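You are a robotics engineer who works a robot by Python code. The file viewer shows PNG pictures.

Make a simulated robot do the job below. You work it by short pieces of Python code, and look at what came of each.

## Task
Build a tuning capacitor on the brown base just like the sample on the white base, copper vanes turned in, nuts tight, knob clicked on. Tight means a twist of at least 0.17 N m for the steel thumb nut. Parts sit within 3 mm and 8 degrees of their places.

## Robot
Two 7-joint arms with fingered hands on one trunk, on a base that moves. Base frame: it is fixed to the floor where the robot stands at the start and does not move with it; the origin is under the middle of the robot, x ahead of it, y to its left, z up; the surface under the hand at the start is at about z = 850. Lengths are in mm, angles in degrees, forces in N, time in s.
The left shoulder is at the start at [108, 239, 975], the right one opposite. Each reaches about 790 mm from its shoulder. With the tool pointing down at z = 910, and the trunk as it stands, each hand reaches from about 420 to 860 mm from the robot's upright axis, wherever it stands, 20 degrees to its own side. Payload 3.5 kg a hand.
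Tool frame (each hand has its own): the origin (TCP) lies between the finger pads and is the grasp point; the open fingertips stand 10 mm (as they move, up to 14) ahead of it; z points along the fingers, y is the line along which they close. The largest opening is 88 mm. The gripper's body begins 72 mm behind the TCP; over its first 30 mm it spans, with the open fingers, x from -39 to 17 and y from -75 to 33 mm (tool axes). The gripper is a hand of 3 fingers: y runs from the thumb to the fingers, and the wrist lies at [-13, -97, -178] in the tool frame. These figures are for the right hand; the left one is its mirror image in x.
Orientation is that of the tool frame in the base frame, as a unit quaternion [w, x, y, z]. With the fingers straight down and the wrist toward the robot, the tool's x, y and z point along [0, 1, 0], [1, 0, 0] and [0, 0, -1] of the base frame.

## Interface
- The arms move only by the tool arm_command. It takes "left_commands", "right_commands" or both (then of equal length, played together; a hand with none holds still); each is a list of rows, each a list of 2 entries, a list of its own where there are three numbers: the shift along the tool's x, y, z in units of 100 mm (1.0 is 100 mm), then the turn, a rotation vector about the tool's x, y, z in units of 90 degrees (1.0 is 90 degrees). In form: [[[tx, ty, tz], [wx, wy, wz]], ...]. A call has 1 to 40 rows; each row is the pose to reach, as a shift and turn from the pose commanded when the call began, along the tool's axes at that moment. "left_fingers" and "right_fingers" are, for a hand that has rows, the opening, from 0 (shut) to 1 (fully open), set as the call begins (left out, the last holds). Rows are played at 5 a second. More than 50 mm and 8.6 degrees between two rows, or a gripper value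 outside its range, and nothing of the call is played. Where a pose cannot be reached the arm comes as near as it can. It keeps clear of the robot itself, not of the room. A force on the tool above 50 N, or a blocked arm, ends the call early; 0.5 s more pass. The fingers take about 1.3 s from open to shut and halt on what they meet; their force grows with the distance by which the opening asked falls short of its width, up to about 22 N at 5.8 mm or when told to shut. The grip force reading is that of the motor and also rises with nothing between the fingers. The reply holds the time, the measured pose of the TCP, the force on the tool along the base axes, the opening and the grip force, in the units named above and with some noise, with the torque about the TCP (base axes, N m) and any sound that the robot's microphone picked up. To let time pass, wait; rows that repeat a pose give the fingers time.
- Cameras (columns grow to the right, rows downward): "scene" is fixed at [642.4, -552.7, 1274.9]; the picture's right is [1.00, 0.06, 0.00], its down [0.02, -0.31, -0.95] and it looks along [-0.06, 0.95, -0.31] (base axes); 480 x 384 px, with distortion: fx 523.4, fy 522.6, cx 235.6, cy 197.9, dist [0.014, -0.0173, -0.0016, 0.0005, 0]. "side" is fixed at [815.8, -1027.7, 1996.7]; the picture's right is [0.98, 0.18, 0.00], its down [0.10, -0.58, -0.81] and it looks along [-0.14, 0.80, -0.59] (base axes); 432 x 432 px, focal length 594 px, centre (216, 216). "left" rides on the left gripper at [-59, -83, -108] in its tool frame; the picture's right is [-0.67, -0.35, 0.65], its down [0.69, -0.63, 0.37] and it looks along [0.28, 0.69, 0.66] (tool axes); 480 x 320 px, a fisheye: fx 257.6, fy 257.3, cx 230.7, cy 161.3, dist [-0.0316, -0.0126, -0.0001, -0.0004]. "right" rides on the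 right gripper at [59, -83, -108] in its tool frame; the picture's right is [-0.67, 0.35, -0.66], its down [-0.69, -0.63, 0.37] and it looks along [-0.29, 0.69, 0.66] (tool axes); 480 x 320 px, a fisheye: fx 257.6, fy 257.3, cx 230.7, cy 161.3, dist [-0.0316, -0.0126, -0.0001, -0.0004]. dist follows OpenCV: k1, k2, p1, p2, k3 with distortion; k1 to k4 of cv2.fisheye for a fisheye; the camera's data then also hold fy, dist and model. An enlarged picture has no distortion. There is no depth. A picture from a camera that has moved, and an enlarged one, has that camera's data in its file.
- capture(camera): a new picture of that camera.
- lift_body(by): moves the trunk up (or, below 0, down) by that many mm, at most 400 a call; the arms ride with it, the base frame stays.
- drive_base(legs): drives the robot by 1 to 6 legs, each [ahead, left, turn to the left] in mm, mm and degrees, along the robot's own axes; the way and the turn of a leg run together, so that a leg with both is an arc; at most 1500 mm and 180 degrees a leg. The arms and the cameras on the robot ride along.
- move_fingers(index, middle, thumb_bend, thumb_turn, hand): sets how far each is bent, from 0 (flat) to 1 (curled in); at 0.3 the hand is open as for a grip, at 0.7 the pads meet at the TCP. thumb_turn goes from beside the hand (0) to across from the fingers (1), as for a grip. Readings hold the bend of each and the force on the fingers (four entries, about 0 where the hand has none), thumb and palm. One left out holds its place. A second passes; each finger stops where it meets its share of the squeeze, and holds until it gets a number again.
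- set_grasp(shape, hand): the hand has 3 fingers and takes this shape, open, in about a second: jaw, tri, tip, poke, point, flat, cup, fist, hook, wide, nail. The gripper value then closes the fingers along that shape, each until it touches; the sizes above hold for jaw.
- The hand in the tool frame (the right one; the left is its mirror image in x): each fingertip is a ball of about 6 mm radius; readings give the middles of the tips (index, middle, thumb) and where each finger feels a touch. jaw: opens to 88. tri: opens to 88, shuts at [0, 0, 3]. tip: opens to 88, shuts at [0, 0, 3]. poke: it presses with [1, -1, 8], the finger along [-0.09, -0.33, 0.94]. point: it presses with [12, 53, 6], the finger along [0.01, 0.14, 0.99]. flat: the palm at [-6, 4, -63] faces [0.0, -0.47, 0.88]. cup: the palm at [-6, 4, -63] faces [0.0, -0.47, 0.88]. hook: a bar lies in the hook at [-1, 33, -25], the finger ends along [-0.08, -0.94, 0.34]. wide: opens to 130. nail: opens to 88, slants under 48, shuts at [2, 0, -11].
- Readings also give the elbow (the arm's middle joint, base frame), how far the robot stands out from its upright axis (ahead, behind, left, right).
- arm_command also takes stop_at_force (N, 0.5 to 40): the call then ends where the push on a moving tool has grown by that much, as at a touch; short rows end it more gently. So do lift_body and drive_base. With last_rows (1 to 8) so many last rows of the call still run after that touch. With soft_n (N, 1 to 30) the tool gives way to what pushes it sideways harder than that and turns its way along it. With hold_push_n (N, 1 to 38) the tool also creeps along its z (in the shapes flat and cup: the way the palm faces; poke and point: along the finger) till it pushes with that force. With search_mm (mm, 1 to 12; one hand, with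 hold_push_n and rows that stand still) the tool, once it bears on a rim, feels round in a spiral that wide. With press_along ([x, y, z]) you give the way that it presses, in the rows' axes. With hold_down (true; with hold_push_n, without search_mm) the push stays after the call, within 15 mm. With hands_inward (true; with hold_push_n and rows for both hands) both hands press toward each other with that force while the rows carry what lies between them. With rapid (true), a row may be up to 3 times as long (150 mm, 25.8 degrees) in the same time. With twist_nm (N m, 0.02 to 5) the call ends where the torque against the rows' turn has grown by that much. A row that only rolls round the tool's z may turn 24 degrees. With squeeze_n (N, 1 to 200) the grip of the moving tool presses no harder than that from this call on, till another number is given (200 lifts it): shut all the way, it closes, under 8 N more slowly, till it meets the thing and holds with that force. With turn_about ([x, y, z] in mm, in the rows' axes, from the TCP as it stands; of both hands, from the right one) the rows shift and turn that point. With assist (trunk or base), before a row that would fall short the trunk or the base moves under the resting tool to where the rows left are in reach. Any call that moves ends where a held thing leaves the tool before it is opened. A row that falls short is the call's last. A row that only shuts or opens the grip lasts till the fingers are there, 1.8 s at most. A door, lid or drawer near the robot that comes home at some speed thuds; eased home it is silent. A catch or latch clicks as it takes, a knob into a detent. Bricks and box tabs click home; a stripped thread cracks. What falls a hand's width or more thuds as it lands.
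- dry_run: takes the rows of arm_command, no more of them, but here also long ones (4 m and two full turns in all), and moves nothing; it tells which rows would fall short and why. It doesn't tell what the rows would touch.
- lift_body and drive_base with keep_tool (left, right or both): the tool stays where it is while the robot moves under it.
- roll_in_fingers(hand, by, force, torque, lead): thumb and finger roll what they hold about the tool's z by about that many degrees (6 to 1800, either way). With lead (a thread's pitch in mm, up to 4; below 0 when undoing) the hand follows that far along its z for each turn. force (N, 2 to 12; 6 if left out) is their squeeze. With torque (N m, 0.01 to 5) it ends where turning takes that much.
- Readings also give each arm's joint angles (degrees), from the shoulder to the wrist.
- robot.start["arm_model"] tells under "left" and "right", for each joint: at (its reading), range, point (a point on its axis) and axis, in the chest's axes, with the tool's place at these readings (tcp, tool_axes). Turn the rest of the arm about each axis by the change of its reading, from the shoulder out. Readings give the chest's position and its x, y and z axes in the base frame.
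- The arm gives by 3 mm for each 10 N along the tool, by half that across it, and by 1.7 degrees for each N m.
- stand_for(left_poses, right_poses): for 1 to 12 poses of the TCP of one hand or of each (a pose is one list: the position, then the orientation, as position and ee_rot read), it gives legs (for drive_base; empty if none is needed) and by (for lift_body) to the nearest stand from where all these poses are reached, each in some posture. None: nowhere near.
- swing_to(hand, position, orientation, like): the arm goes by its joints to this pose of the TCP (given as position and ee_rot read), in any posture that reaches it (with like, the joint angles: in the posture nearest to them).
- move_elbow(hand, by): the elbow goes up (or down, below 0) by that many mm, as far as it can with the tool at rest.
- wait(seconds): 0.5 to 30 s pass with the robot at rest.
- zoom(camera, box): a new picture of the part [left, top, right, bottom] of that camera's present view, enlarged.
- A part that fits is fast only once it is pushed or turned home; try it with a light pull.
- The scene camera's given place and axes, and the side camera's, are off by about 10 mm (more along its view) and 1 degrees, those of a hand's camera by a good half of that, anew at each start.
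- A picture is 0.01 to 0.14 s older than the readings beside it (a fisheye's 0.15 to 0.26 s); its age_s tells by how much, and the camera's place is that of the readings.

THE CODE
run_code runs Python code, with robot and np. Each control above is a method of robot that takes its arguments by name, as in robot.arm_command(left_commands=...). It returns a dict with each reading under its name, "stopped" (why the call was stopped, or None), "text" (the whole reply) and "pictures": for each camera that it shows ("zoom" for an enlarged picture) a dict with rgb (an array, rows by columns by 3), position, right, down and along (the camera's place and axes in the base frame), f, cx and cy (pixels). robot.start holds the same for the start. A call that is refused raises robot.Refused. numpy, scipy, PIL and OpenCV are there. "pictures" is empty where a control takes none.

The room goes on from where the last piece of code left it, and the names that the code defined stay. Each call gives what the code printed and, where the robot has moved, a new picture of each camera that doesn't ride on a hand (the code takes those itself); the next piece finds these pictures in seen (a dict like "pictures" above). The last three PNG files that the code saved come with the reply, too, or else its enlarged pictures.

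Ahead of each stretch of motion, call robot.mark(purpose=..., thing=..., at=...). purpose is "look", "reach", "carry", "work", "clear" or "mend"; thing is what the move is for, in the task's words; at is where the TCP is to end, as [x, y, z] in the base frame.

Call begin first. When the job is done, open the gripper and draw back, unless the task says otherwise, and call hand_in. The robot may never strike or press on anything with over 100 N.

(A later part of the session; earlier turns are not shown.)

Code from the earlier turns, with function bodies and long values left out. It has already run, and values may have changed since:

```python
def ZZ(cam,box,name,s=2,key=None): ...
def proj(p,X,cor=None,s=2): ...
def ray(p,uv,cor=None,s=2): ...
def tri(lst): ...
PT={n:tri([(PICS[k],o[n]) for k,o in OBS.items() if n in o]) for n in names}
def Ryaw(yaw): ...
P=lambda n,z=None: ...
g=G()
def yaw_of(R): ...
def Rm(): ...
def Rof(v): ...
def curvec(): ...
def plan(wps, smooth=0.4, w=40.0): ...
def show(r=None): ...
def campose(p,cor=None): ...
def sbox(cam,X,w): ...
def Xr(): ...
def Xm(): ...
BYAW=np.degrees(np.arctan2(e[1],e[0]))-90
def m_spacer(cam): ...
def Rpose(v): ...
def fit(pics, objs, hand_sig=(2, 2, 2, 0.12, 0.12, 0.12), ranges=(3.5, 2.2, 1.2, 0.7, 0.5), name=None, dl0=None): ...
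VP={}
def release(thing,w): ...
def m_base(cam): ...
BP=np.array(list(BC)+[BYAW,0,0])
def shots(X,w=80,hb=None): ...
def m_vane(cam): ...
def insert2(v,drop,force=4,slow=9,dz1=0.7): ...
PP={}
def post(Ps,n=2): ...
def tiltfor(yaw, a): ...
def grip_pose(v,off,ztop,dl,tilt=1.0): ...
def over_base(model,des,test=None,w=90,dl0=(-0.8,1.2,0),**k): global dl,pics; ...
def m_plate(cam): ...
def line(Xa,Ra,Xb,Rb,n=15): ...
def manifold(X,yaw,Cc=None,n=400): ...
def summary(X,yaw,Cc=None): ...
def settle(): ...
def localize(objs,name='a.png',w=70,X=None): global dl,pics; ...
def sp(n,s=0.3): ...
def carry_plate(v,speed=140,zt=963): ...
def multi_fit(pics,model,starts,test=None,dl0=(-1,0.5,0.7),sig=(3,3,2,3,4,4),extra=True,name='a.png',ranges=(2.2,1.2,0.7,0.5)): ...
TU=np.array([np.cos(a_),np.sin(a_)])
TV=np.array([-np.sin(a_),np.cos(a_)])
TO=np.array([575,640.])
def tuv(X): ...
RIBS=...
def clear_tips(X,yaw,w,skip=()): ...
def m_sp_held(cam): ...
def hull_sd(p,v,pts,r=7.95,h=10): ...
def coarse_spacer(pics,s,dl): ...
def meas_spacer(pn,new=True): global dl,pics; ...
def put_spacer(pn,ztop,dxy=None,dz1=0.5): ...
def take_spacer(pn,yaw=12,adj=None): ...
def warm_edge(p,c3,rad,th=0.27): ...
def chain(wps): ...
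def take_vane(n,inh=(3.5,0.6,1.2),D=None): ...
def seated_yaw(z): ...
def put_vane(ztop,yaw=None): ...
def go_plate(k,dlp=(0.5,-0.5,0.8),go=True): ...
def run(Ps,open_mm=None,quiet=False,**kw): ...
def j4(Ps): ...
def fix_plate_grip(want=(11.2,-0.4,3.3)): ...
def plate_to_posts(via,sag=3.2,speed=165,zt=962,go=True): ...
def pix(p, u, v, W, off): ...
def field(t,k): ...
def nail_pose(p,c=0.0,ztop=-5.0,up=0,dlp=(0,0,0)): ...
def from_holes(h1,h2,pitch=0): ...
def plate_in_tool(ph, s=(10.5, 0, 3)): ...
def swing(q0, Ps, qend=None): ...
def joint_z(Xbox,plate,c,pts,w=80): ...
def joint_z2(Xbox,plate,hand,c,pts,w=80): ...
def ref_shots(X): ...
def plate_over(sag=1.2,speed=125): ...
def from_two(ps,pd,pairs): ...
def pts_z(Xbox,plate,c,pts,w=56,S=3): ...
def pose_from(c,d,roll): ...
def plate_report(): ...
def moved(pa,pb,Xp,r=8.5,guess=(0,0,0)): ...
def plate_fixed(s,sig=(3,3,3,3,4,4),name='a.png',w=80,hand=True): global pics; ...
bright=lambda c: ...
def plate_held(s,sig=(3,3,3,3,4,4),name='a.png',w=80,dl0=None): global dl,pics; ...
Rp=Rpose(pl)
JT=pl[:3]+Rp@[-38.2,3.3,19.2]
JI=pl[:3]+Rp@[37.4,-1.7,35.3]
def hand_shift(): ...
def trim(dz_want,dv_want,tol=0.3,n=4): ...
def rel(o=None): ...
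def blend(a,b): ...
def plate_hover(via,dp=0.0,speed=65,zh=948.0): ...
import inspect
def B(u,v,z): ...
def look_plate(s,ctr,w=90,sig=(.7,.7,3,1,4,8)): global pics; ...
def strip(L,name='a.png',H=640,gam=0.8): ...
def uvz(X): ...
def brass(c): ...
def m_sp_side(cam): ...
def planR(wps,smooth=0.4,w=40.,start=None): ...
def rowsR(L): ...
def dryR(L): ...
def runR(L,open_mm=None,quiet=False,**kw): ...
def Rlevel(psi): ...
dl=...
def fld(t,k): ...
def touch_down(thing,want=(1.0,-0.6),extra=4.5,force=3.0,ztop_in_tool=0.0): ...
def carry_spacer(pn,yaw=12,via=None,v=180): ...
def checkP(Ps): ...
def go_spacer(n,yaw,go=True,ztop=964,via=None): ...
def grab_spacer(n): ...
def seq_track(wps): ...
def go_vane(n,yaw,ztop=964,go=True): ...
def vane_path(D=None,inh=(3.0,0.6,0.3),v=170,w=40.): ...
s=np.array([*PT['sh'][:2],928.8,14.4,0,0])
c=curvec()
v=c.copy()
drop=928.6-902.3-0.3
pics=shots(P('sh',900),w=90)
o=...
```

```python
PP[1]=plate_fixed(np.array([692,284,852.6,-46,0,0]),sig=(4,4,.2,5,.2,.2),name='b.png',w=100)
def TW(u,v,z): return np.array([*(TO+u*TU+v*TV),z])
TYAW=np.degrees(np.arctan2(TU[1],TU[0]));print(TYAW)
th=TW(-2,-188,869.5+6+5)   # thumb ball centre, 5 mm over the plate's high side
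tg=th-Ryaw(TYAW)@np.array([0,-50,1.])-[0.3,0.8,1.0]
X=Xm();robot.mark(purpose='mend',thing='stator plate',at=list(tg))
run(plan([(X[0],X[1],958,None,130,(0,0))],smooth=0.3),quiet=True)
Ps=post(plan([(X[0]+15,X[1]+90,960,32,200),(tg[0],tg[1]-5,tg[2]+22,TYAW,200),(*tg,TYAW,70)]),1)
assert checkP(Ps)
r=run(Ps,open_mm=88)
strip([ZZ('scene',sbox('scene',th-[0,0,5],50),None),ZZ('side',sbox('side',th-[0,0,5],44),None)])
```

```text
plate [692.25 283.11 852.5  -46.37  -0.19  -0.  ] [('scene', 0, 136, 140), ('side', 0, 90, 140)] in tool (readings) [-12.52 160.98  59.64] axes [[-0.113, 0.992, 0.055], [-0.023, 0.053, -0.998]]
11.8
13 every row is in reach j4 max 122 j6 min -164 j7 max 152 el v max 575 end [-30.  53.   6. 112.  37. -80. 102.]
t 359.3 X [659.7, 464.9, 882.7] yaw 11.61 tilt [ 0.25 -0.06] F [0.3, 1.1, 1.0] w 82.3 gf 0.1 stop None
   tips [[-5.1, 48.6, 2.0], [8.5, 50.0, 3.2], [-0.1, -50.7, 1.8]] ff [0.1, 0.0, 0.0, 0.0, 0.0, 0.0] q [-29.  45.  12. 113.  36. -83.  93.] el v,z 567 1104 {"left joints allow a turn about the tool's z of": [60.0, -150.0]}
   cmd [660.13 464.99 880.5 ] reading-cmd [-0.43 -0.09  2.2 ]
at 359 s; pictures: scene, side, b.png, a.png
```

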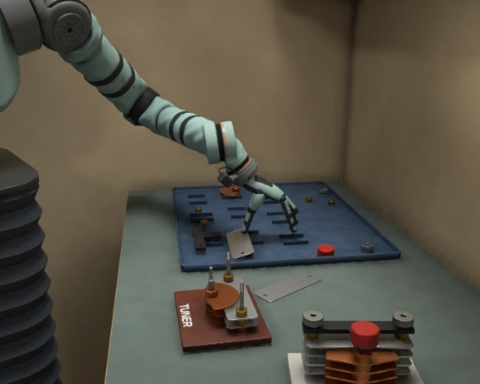

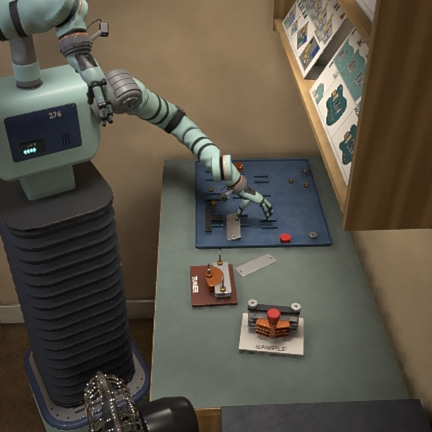

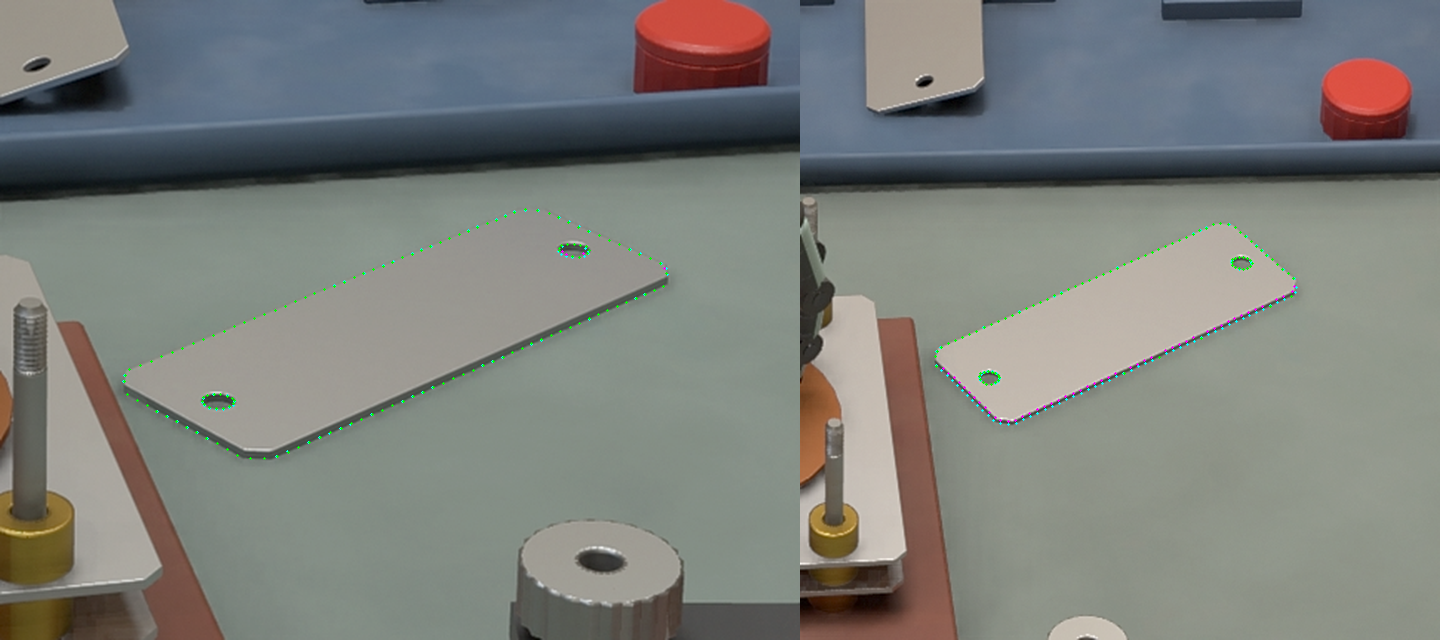

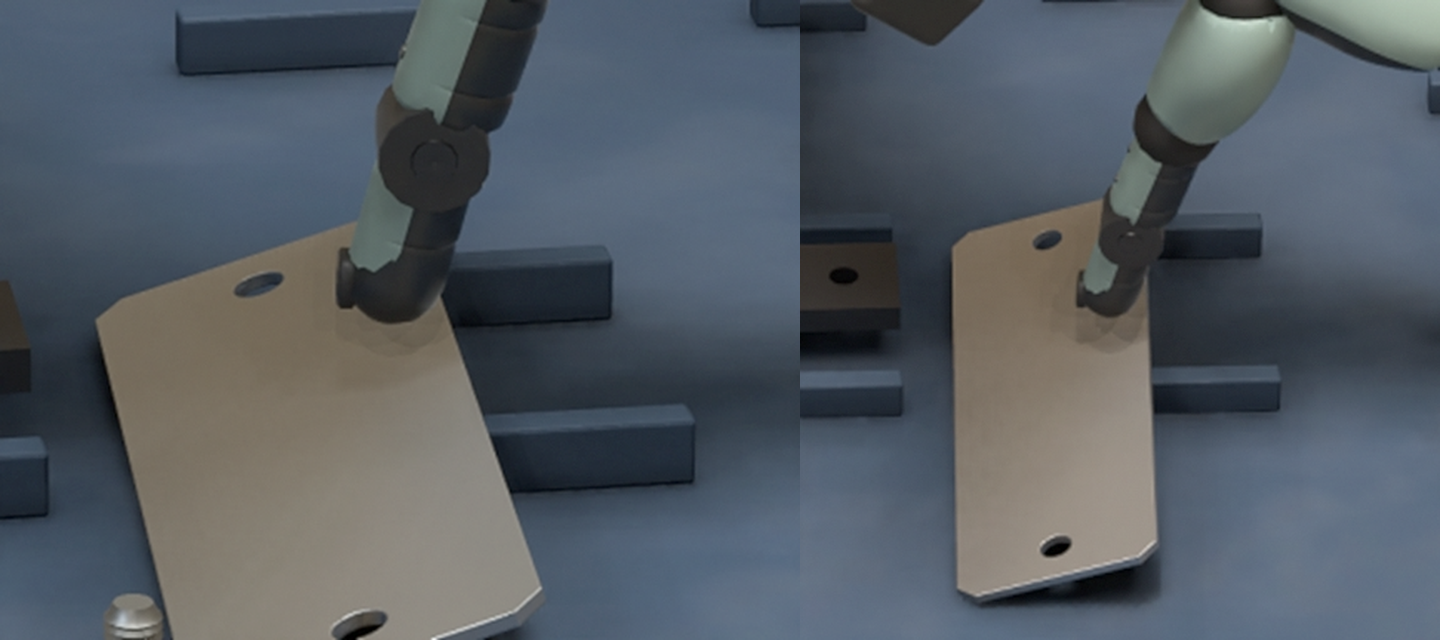

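```python
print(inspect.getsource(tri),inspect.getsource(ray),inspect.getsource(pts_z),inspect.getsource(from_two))
A=ZZ('scene',sbox('scene',th-[0,0,5],50),None);Bq=ZZ('side',sbox('side',th-[0,0,5],44),None)
def rayS(p,u,v,H=640):
    s=p['rgb'].shape[0]/H;o,Rc=campose(p);d=Rc@np.array([(u*s-p['cx'])/p['f'],(v*s-p['cy'])/p['f'],1]);return o,d/np.linalg.norm(d)
def tri2(L):
    M=np.zeros((3,3));b=np.zeros(3)
    for o,d in L: Pm=np.eye(3)-np.outer(d,d);M+=Pm;b+=Pm@o
    X=np.linalg.solve(M,b);return X,[round(float(np.linalg.norm((np.eye(3)-np.outer(d,d))@(X-o))),2) for o,d in L]
X,e=tri2([rayS(A,396,277),rayS(Bq,310,289)]);print(X,e,tuv(X))
print(proj(A,np.array([X]),s=640/A['rgb'].shape[0]))
```

```text
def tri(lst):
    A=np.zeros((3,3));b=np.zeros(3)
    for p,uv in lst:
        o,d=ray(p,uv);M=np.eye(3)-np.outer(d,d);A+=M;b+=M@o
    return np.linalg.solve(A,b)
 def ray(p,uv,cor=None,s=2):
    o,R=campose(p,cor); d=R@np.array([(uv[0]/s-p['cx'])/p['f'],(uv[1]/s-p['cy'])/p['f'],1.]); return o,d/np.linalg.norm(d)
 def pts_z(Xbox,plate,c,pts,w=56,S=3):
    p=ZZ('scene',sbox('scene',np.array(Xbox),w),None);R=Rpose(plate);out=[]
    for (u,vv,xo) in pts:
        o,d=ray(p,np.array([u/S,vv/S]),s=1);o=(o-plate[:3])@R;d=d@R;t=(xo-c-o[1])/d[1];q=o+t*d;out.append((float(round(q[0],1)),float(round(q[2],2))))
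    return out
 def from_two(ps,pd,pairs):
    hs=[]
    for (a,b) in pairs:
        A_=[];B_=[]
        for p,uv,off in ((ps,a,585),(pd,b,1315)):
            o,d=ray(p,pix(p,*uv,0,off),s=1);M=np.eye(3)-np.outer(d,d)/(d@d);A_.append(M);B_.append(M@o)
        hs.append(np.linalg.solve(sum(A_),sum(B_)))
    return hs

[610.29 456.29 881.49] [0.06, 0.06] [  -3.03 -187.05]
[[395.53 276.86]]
at 359 s; pictures: 1004_zoom.png, 1005_zoom.png
```

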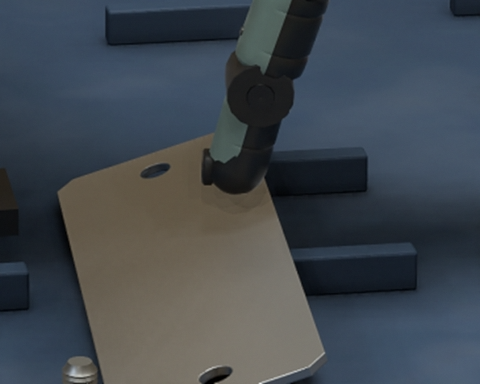

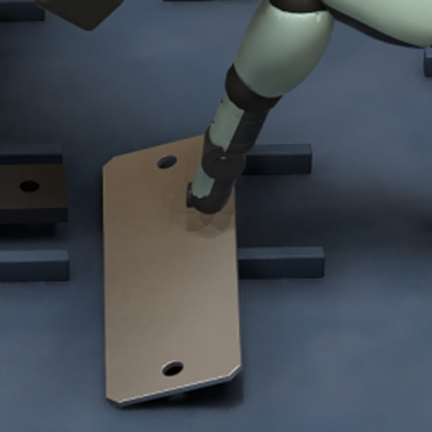

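```python
X=Xm()+np.array([*(0.7*TU),0]);robot.mark(purpose='mend',thing='stator plate',at=[X[0],X[1],X[2]-9])
R0=g.Rc;r=run(plan([(X[0],X[1],X[2]-4,None,14),(X[0],X[1],X[2]-12,None,7)],smooth=0.2),stop_at_force=3.0);g.Rc=R0
s=np.array([*TW(-16,-200.7,866.85),9.65,0,0])
o=plate_fixed(s,sig=(2,2,1,2,3,6));print(tuv(o))
```

```text
t 361.8 X [659.8, 466.4, 872.3] yaw 11.61 tilt [0.39 0.12] F [0.3, 0.3, 1.3] w 82.4 gf 0.1 stop stopped in row 9 (left hand): the force on the tool changed by as much as was asked; the commanded pose now lies on the row's line, as far along as the tool got
   tips [[-5.1, 48.6, 2.0], [8.5, 50.0, 3.2], [-0.1, -50.7, 1.8]] ff [0.0, 0.2, 0.0, 0.1, 1.7, 0.1] q [-28.  44.  11. 111.  35. -81.  92.] el v,z 564 1098 {'left_touch': [None, None, [0.0, -50.1, 6.4]], "left joints allow a turn about the tool's z of": [60.0, -150.0], 'stopped in row 9 (left hand)': "the force on the tool changed by as much as was asked; the commanded pose now lies on the row's line, as far along as the tool got"}
   cmd [659.8 466.4 872.3] reading-cmd [-1.02  1.27  3.8 ]
plate [600.11 440.25 866.56  10.84   0.17   0.2 ] [('scene', 0, 122, 129), ('side', 0, 118, 127)] in tool (readings) [-13.39 -63.78   5.74] axes [[1.0, 0.017, -0.004], [-0.004, 0.003, -1.0]]
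[ -16.27 -200.66]
at 362 s; pictures: scene, side, a.png
```

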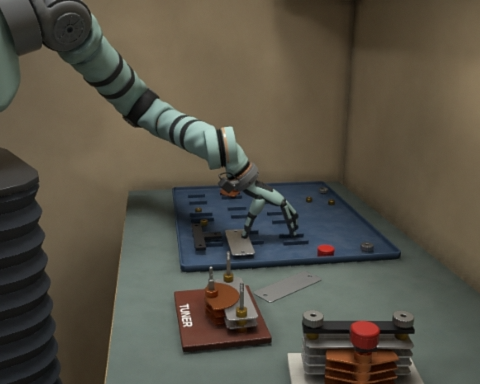

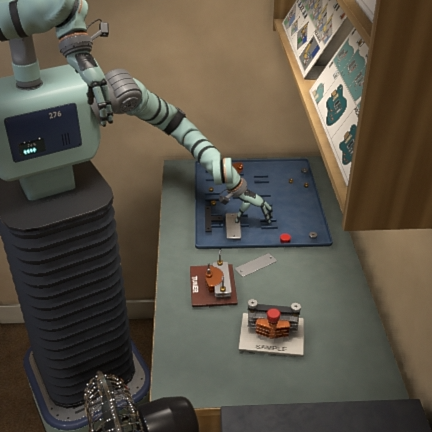

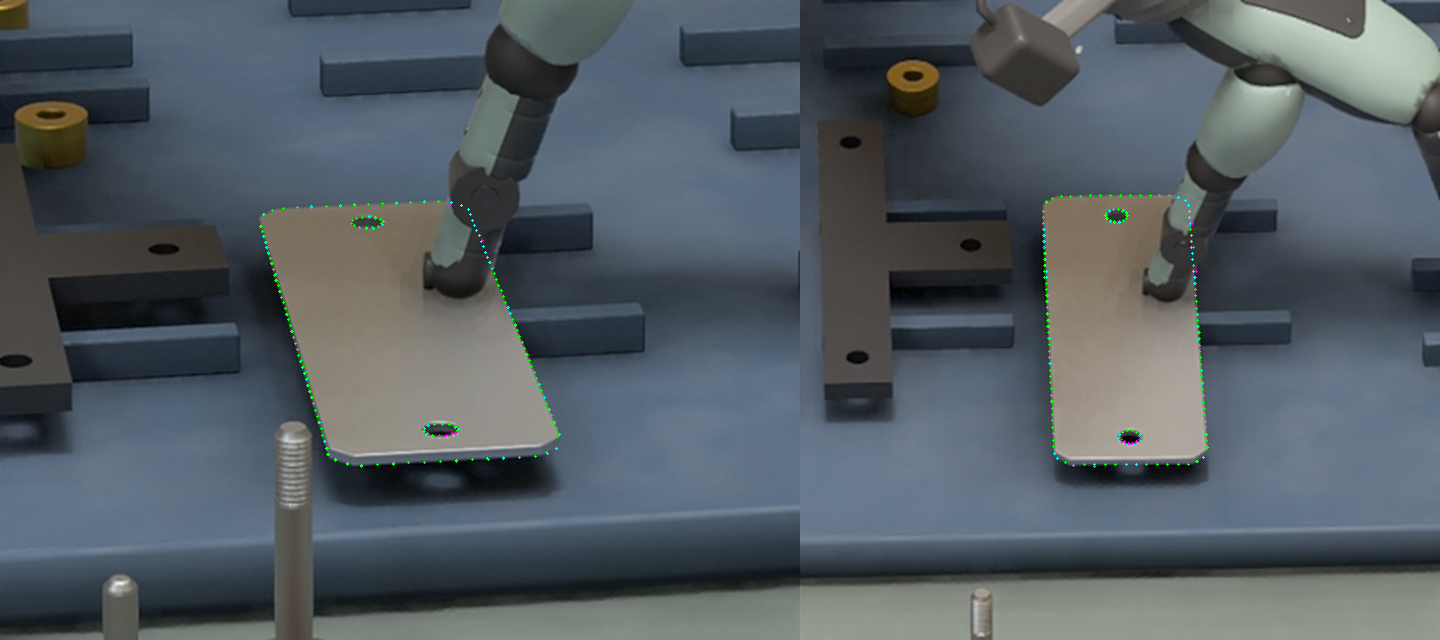

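```python
X=Xm()+np.array([*(25*TU+26*TV),0]);robot.mark(purpose='mend',thing='stator plate',at=list(X))
R0=g.Rc;r=run(plan([(*X,None,22)],smooth=0.3),hold_push_n=2.0);g.Rc=R0
s=np.array([*TW(8,-175,866.85),10.8,0,0])
o=plate_fixed(s,sig=(3,3,1,4,2,2));print(tuv(o))
```

```text
t 364.1 X [679.7, 495.4, 872.9] yaw 11.20 tilt [0.22 0.27] F [-1.2, -2.9, 2.1] w 77.9 gf 0.1 stop None
   tips [[-5.1, 48.6, 2.0], [10.1, 50.1, 3.4], [0.3, -46.6, 0.2]] ff [0.0, 3.6, 0.0, 0.0, 2.8, 0.0] q [-30.  47.  14. 107.  37. -74.  87.] el v,z 574 1116 {'left_touch': [None, [13.7, 52.9, 8.6], [-2.7, -50.4, 6.9]], "left joints allow a turn about the tool's z of": [50.0, -140.0]}
   cmd [679.7 495.4 872.9] reading-cmd [ 0.75 -1.56  0.6 ]
plate [622.42 469.93 866.63   9.49   0.16   0.26] [('scene', 0, 122, 126), ('side', 0, 118, 127)] in tool (readings) [-13.22 -61.28   6.27] axes [[0.999, 0.04, -0.003], [-0.004, 0.004, -1.0]]
[  11.64 -176.17]
at 365 s; pictures: scene, side, a.png
```

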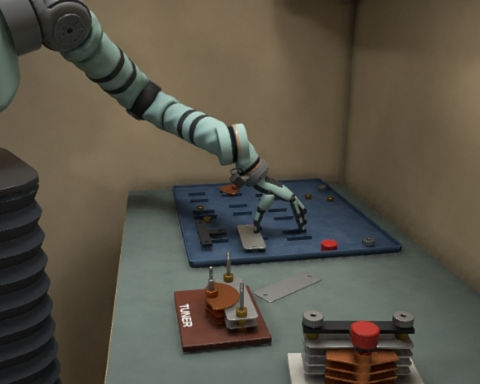

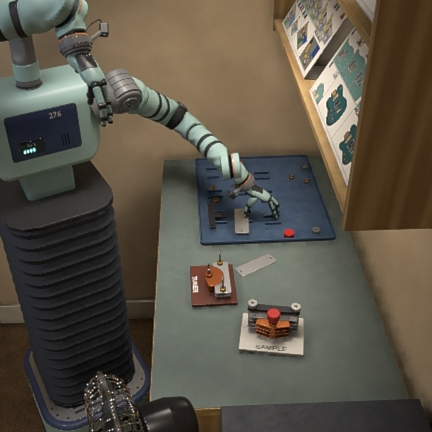

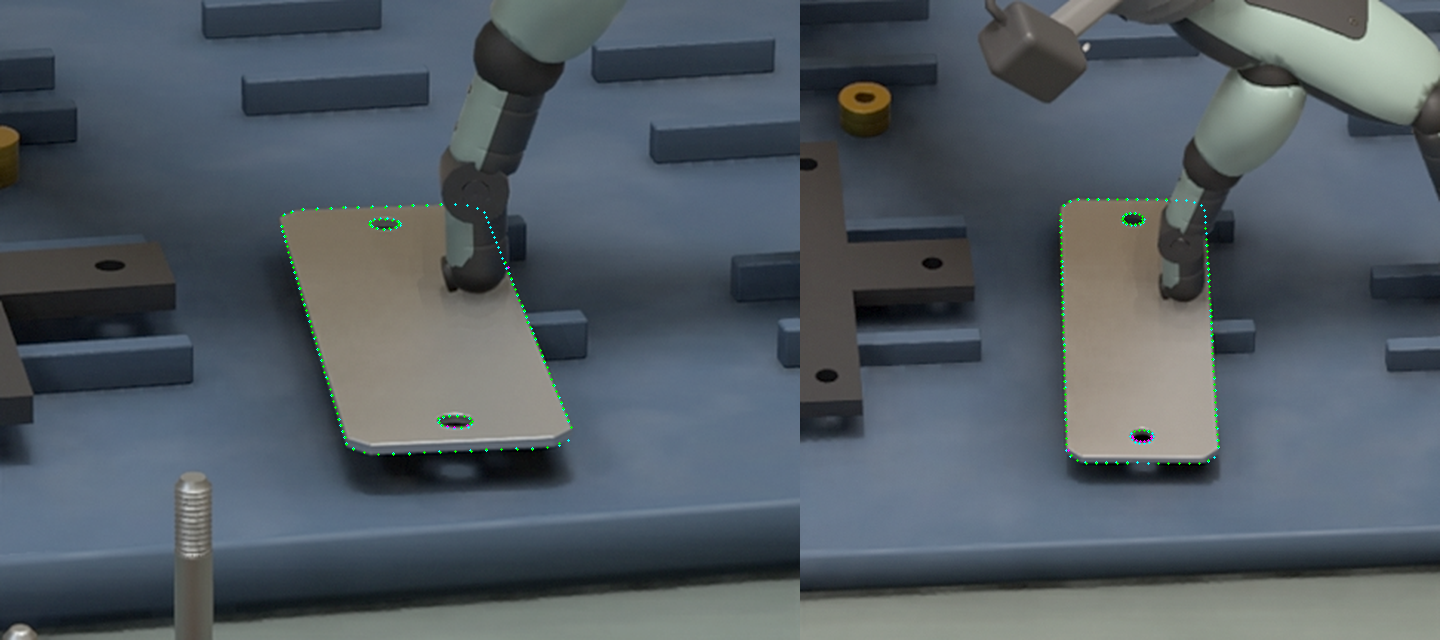

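```python
PP[4]=o
A=ZZ('scene',[165,170,405,270],None);Bq=ZZ('side',[190,148,342,250],None)
strip([A,Bq],'a.png',H=760)
```

```text
at 367 s; pictures: a.png
```

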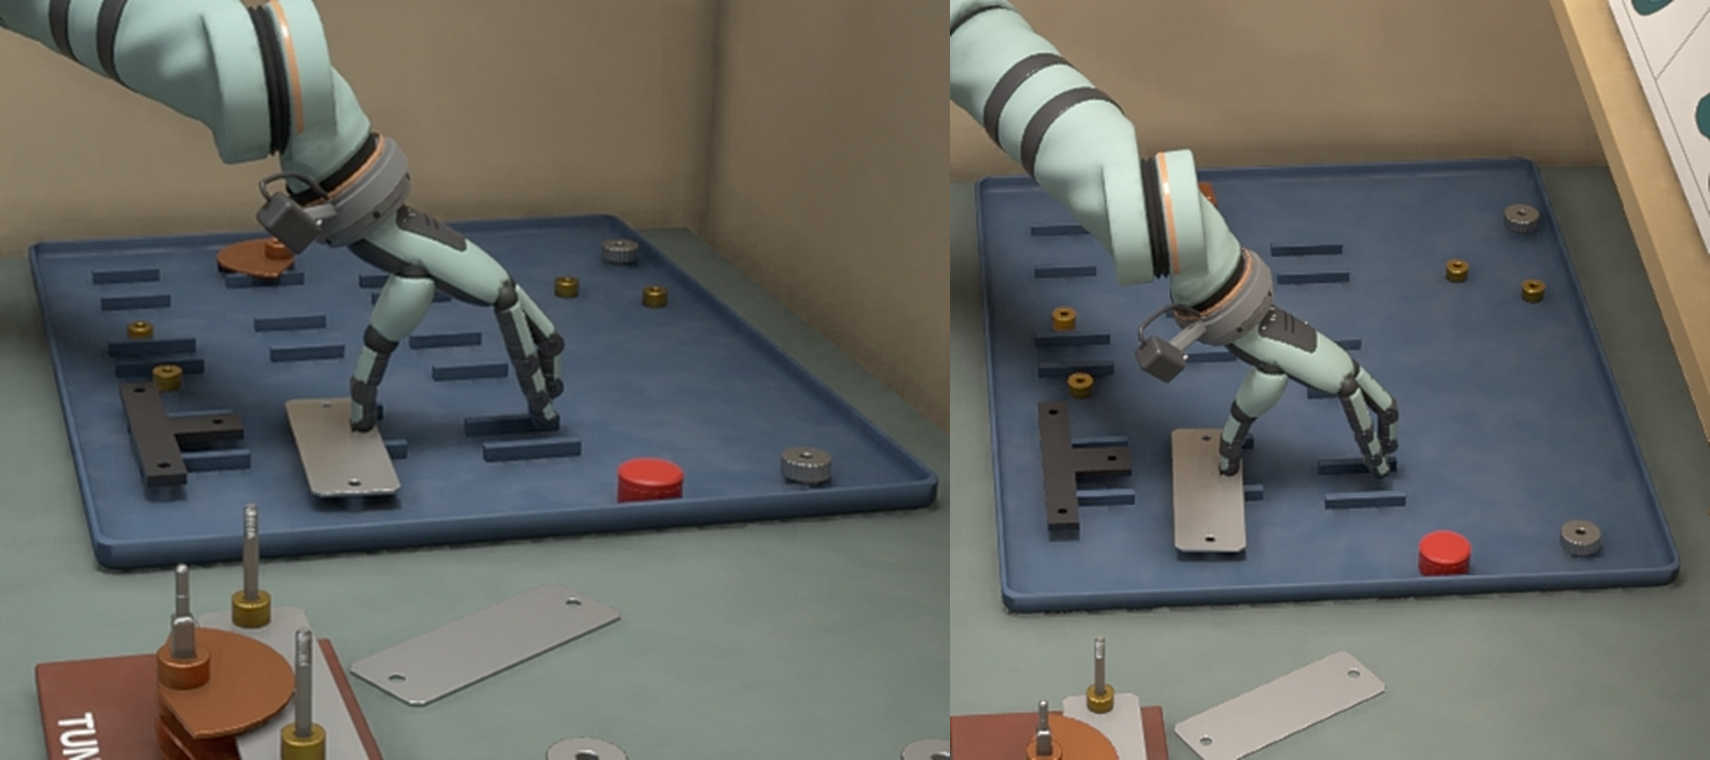

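```python
def hit(p,u,v,z,H=760,off=0):
    o,d=rayS(p,u-off,v,H);return o+d*(z-o[2])/d[2]
guess={'S3':(1080,381),'S4':(1064,314),'S9':(1457,266),'S10':(1533,286)}
old=[];new=[]
for n,(u,v) in guess.items():
    X=hit(Bq,u,v,865.9,off=950)
    pics=[ZZ('scene',sbox('scene',X,40),None),ZZ('side',sbox('side',X,32),None)]
    o,_,sd=fit(pics,[(m_spacer,[*X,0,0,0],(3,3,.1,.01,.1,.1),None)],ranges=(3,2,1.2,.7,.5));print(n,np.round(PT[n],1),X.round(1),o[0][:3],g.fitinfo)
    old.append(PT[n][:2]);new.append(o[0][:2])
old=np.array(old);new=np.array(new);a=old-old.mean(0);b=new-new.mean(0);ang=np.arctan2((a[:,0]*b[:,1]-a[:,1]*b[:,0]).sum(),(a*b).sum())
R2=np.array([[np.cos(ang),-np.sin(ang)],[np.sin(ang),np.cos(ang)]]);t2=new.mean(0)-R2@old.mean(0);print(np.degrees(ang),'res',(old@R2.T+t2-new).round(2))
ctr=TO+95*TU-15*TV;print('tray centre moved',R2@ctr+t2-ctr)
```

```text
S3 [516.3 556.2 865.9] [521.  574.  865.9] [521.   575.12 865.89] [('scene', 0, 36, 49), ('side', 0, 40, 55)]
S4 [493.7 634.9 865.9] [495.9 652.1 865.9] [495.94 652.84 865.84] [('scene', 0, 38, 41), ('side', 0, 43, 56)]
S9 [759.4 735.8 865.9] [758.8 759.5 865.9] [759.05 760.04 865.81] [('scene', 0, 56, 58), ('side', 0, 51, 58)]
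S10 [813.3 717.4 865.9] [813.1 742.5 865.9] [813.54 743.06 865.83] [('scene', 0, 47, 56), ('side', 0, 48, 58)]
1.3882614589615019 res [[-0.42 -0.36]
 [ 0.09  0.09]
 [ 0.24  0.17]
 [ 0.09  0.09]]
tray centre moved [ 2.09 22.29]
at 371 s; pictures: 1023_zoom.png, 1024_zoom.png, 1025_zoom.png
```

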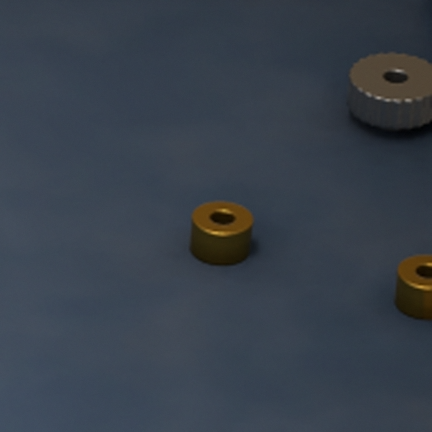

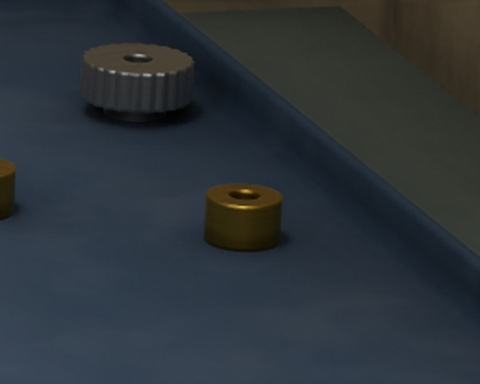

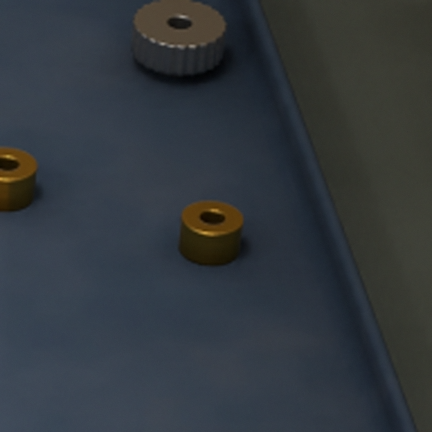

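```python
TRAYK=['Bf','Bn','Bs','K','N1','N2','S3','S4','S9','S10']
def move_tray(R2,t2):
    global TO,TU,TV,TYAW
    for k in TRAYK:
        X=np.array(PT[k],float);X[:2]=R2@X[:2]+t2;PT[k]=X
    v=VP['V4'];v[:2]=R2@v[:2]+t2;v[3]+=np.degrees(np.arctan2(R2[1,0],R2[0,0]));PT['V4']=v[:3].copy()
    TO=R2@TO+t2;TU=R2@TU;TV=R2@TV;TYAW=np.degrees(np.arctan2(TU[1],TU[0]))
move_tray(R2,t2); g.traymove=[(R2,t2)]
for nm,(u,v) in {'nearL':(1326,496),'nearR':(1404,494),'farL':(1318,462),'farR':(1396,460)}.items(): print(nm,tuv(hit(Bq,u,v,864.85,off=950)))
settle();show();T=Xr()+np.array(g.r['left_fingertips'])@Rm().T;print('tips',tuv(T).round(1),T[:,2].round(1))
PP[4]=plate_fixed(PP[4],sig=(3,3,1,4,2,2));print(tuv(PP[4]),PP[4][3]-TYAW)
```

```text
nearL [  74.62 -206.48]
nearR [ 124.29 -207.33]
farL [  73.87 -169.95]
farR [ 124.32 -170.78]
t 373.8 X [679.1, 495.8, 873.6] yaw 11.45 tilt [0.31 0.19] F [0.8, -2.6, 3.5] w 77.4 gf 0.1 stop None
   tips [[-5.1, 48.6, 2.0], [9.0, 49.8, 1.8], [-0.8, -45.7, 0.9]] ff [0.1, 1.9, 0.0, 0.0, 4.2, 0.1] q [-30.  47.  14. 106.  37. -74.  88.] el v,z 574 1116 {'left_mean force': [0.84, -2.12, 3.76], 'left_touch': [None, [13.2, 51.6, 8.7], [-1.7, -50.0, 7.2]], 'right_mean force': [-0.17, -0.3, -0.06]}
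tips [[ 110.1 -189.6]
 [ 111.8 -175.6]
 [  16.  -182.5]] [871.5 871.7 872.8]
plate [622.71 470.27 866.56   8.99   0.15   0.23] [('scene', 0, 122, 126), ('side', 0, 123, 131)] in tool (readings) [-13.46 -60.41   7.04] axes [[0.999, 0.049, -0.003], [-0.003, 0.003, -1.0]]
[   1.   -195.06] -4.1943275091076675
at 374 s; pictures: scene, side, a.png
```

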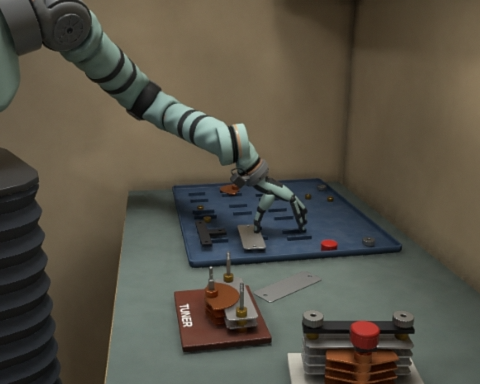

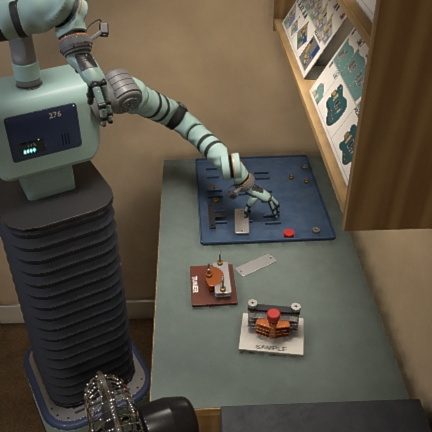

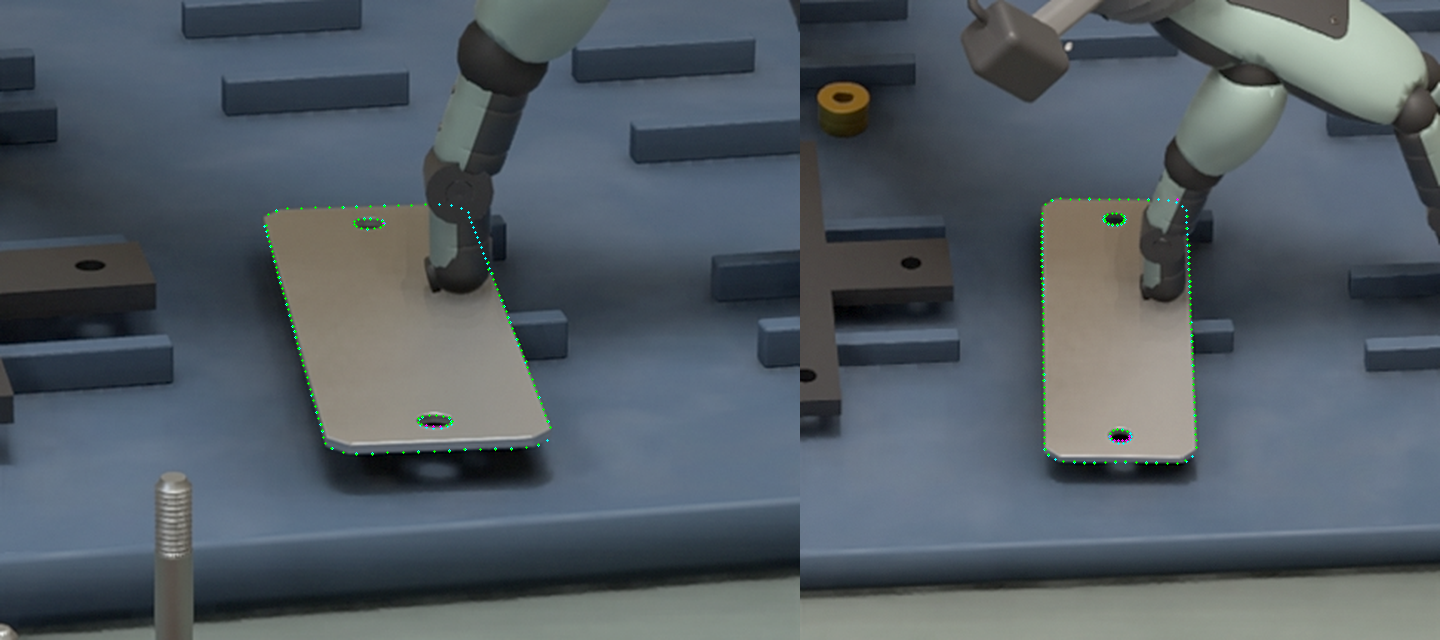

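```python
RIBS+= [(74,124.3,-207),(74,124.3,-170.4)]
g.Xc=Xr();Rn=Rof([0,0,0,yaw_of(g.Rc),*tiltfor(yaw_of(g.Rc),2.8)]);tip=np.array([-0.8,-46,7.])
X1=Xm()+g.Rc@tip-Rn@tip+np.array([*(-1.5*TV),0.5]);X2=X1+np.array([*(4*TU+17.5*TV),0])
robot.mark(purpose='mend',thing='stator plate',at=list(X2))
L=planR([(X1,Rn,8),(X2,None,20)],smooth=0.2,w=8)
r=runR(L,hold_push_n=2.0);g.Rc=Rn
s=PP[4].copy();s[:2]+=4*TU+15*TV
PP[4]=plate_fixed(s,sig=(3,5,1,4,2,2))
X=np.array(PT['S3']);o,_,sd=fit([ZZ('scene',sbox('scene',X,40),None),ZZ('side',sbox('side',X,32),None)],[(m_spacer,[*X,0,0,0],(3,3,.1,.01,.1,.1),None)],ranges=(3,2,1.2,.7,.5));print('S3 moved',o[0][:3]-X)
print(tuv(PP[4]),PP[4][3]-TYAW)
```

```text
t 376.5 X [678.9, 514.2, 875.9] yaw 11.60 tilt [ 0.73 -2.37] F [0.3, -0.7, 2.5] w 77.5 gf 0.1 stop None
   tips [[-5.1, 48.6, 2.0], [10.3, 49.9, 4.0], [-0.7, -45.8, 1.3]] ff [0.0, 0.0, 0.0, 0.0, 2.6, 0.1] q [-33.  46.  15. 107.  33. -71.  87.] el v,z 583 1121 {'left_touch': [None, None, [-2.7, -51.3, 6.9]], "left joints allow a turn about the tool's z of": [320.0, -150.0]}
   cmd [678.9 514.2 875.9] reading-cmd [-0.06  1.99 -0.44]
plate [622.3  481.05 866.8    9.33   1.54   0.41] [('scene', 0, 103, 110), ('side', 0, 98, 111)] in tool (readings) [-20.88 -62.55   6.05] axes [[0.999, 0.044, -0.026], [-0.028, 0.05, -0.998]]
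S3 moved [ 0.46  0.46 -0.01]
[   3.06 -184.48] -3.861410432078168
at 379 s; pictures: scene, side, a.png
```

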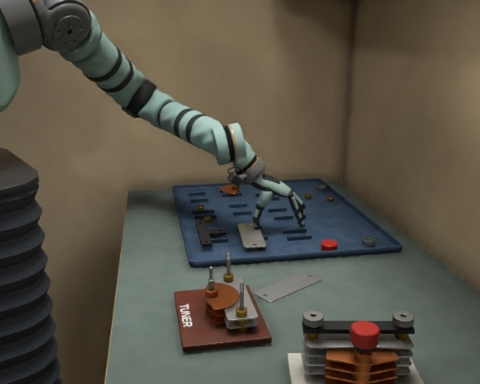

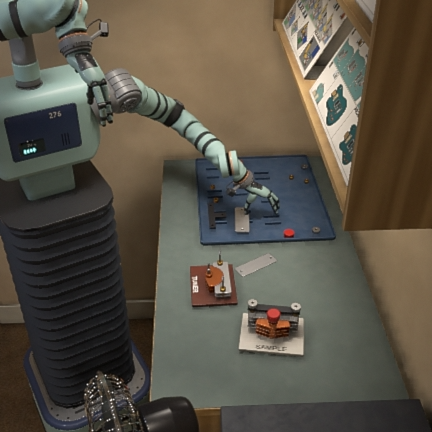

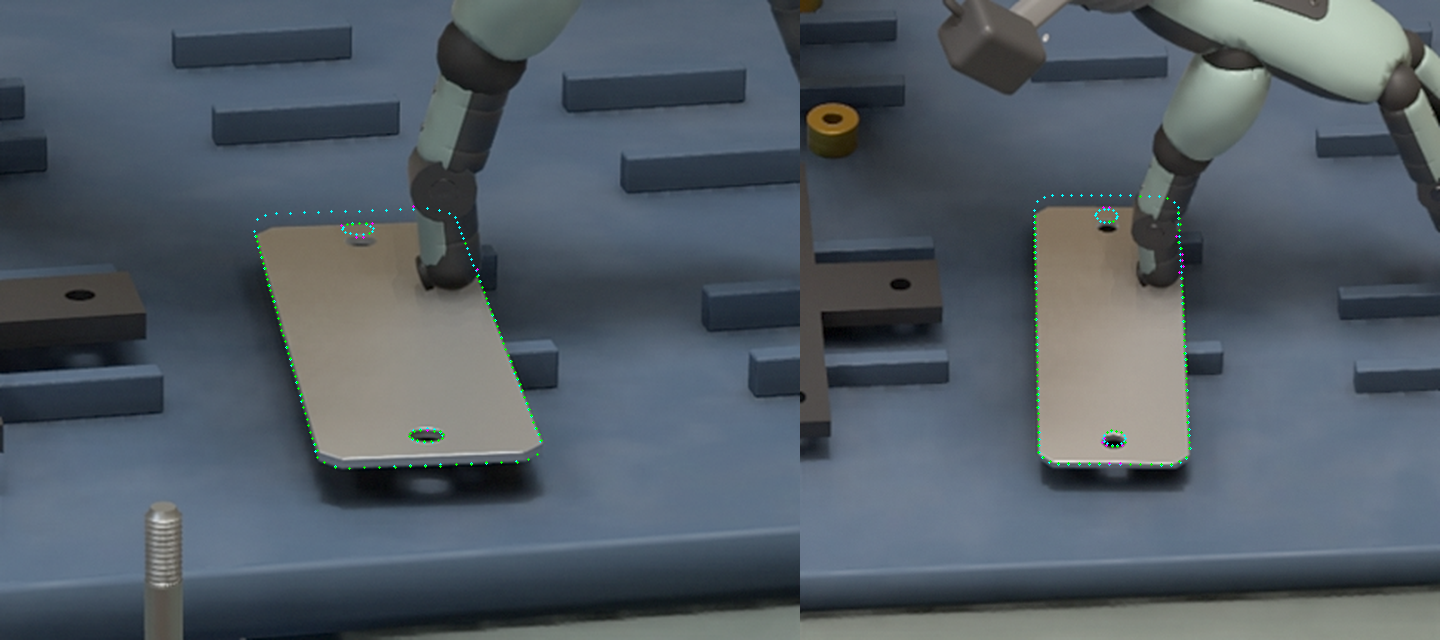

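```python
s=PP[4].copy();s[:2]-=3*TV;s[2]=866.7;s[4:]=0
PP[4]=plate_fixed(s,sig=(2,3,.3,3,.5,.5));print(tuv(PP[4]),PP[4][3]-TYAW)
print(JT,JI,g.X0,g.box,Rp)
```

```text
plate [622.89 477.57 866.61   9.01   0.12   0.27] [('scene', 0, 128, 130), ('side', 0, 113, 129)] in tool (readings) [-24.41 -62.69   6.24] axes [[0.999, 0.049, -0.0], [-0.003, 0.053, -0.999]]
[   2.84 -188.  ] -4.180482023507061
[644.66 598.27 886.01] [719.68 608.9  902.12] [681.21 614.15 869.85] [681.21 614.15 877.85] [[ 0.98 -0.21 -0.  ]
 [ 0.21  0.98 -0.  ]
 [ 0.    0.    1.  ]]
at 381 s; pictures: a.png
```

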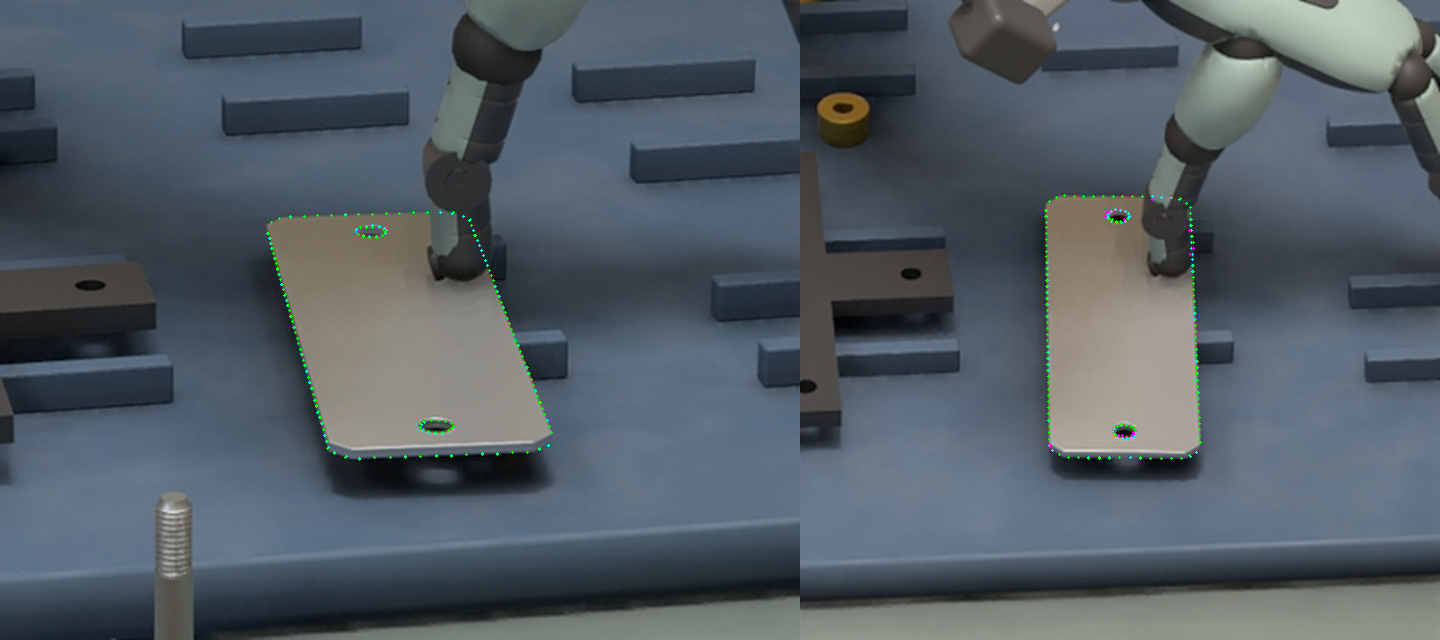

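```python
p=PP[4].copy();p[2]=866.8;p[4:]=0;PP[4]=p
v=grip_pose(p,(-9.0,-0.3),3.0,np.array([0,0.3,0.]),1.0);v[4:6]+=3.0*Rpose(p)[:2,0];print(v)
X=Xm()
Ps=post(plan([(X[0],X[1],X[2]+9,None,50),(v[0]+6,v[1]+1,886,v[3],100,v[4:6]),(v[0],v[1],882,v[3],60),(*v[:4],30)],smooth=0.3),2)
assert checkP(Ps)
robot.mark(purpose='reach',thing='stator plate',at=list(v[:3]))
run(Ps[:1],quiet=True) if False else None
r=run(Ps,open_mm=52,squeeze_n=7.9)
g.box=Xm()+[0,0,8];ZZ('scene',sbox('scene',g.box,56),'a.png',s=3)
ZZ('side',sbox('side',g.box,48),'b.png',s=2)
o,_,sd=fit(shots(p[:3],w=80)[1:],[(m_plate,p,(1,1,.2,1,.3,.3),None)]);print(o[0]-p,g.fitinfo,'in tool (reading)',(o[0][:3]-Xr())@g.Rc)
```

```text
[621.78 486.2  869.8    9.01   3.12  -0.52]
10 every row is in reach j4 max 118 j6 min -82 j7 max 92 el v max 594 end [-35.  42.  11. 117.  30. -80.  91.]
t 386.4 X [621.8, 485.4, 869.2] yaw 9.13 tilt [ 3.4  -0.79] F [0.9, 2.4, 0.8] w 51.8 gf 0.1 stop None
   tips [[-4.8, 32.4, 4.2], [10.1, 32.1, 3.1], [-0.1, -31.9, 3.3]] ff [1.9, 0.0, 0.0, 0.1, 0.0, 0.0] q [-35.  42.  10. 117.  29. -80.  92.] el v,z 592 1108 {'left_mean force': [0.07, 0.62, 0.61], 'left_touch': [[-9.9, 31.9, 5.7], None, None], 'right_mean force': [0.21, -0.1, -0.05], "left joints allow a turn about the tool's z of": [320.0, -160.0]}
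   cmd [621.78 486.2  869.8 ] reading-cmd [ 0.02 -0.8  -0.6 ]
[ 0.39 -0.42 -0.12 -0.05  0.14  0.03] [('scene', 0, 132, 139), ('side', 0, 127, 136)] in tool (reading) [-8.5   0.13  2.08]
at 386 s; pictures: scene, side, a.png, b.png
```

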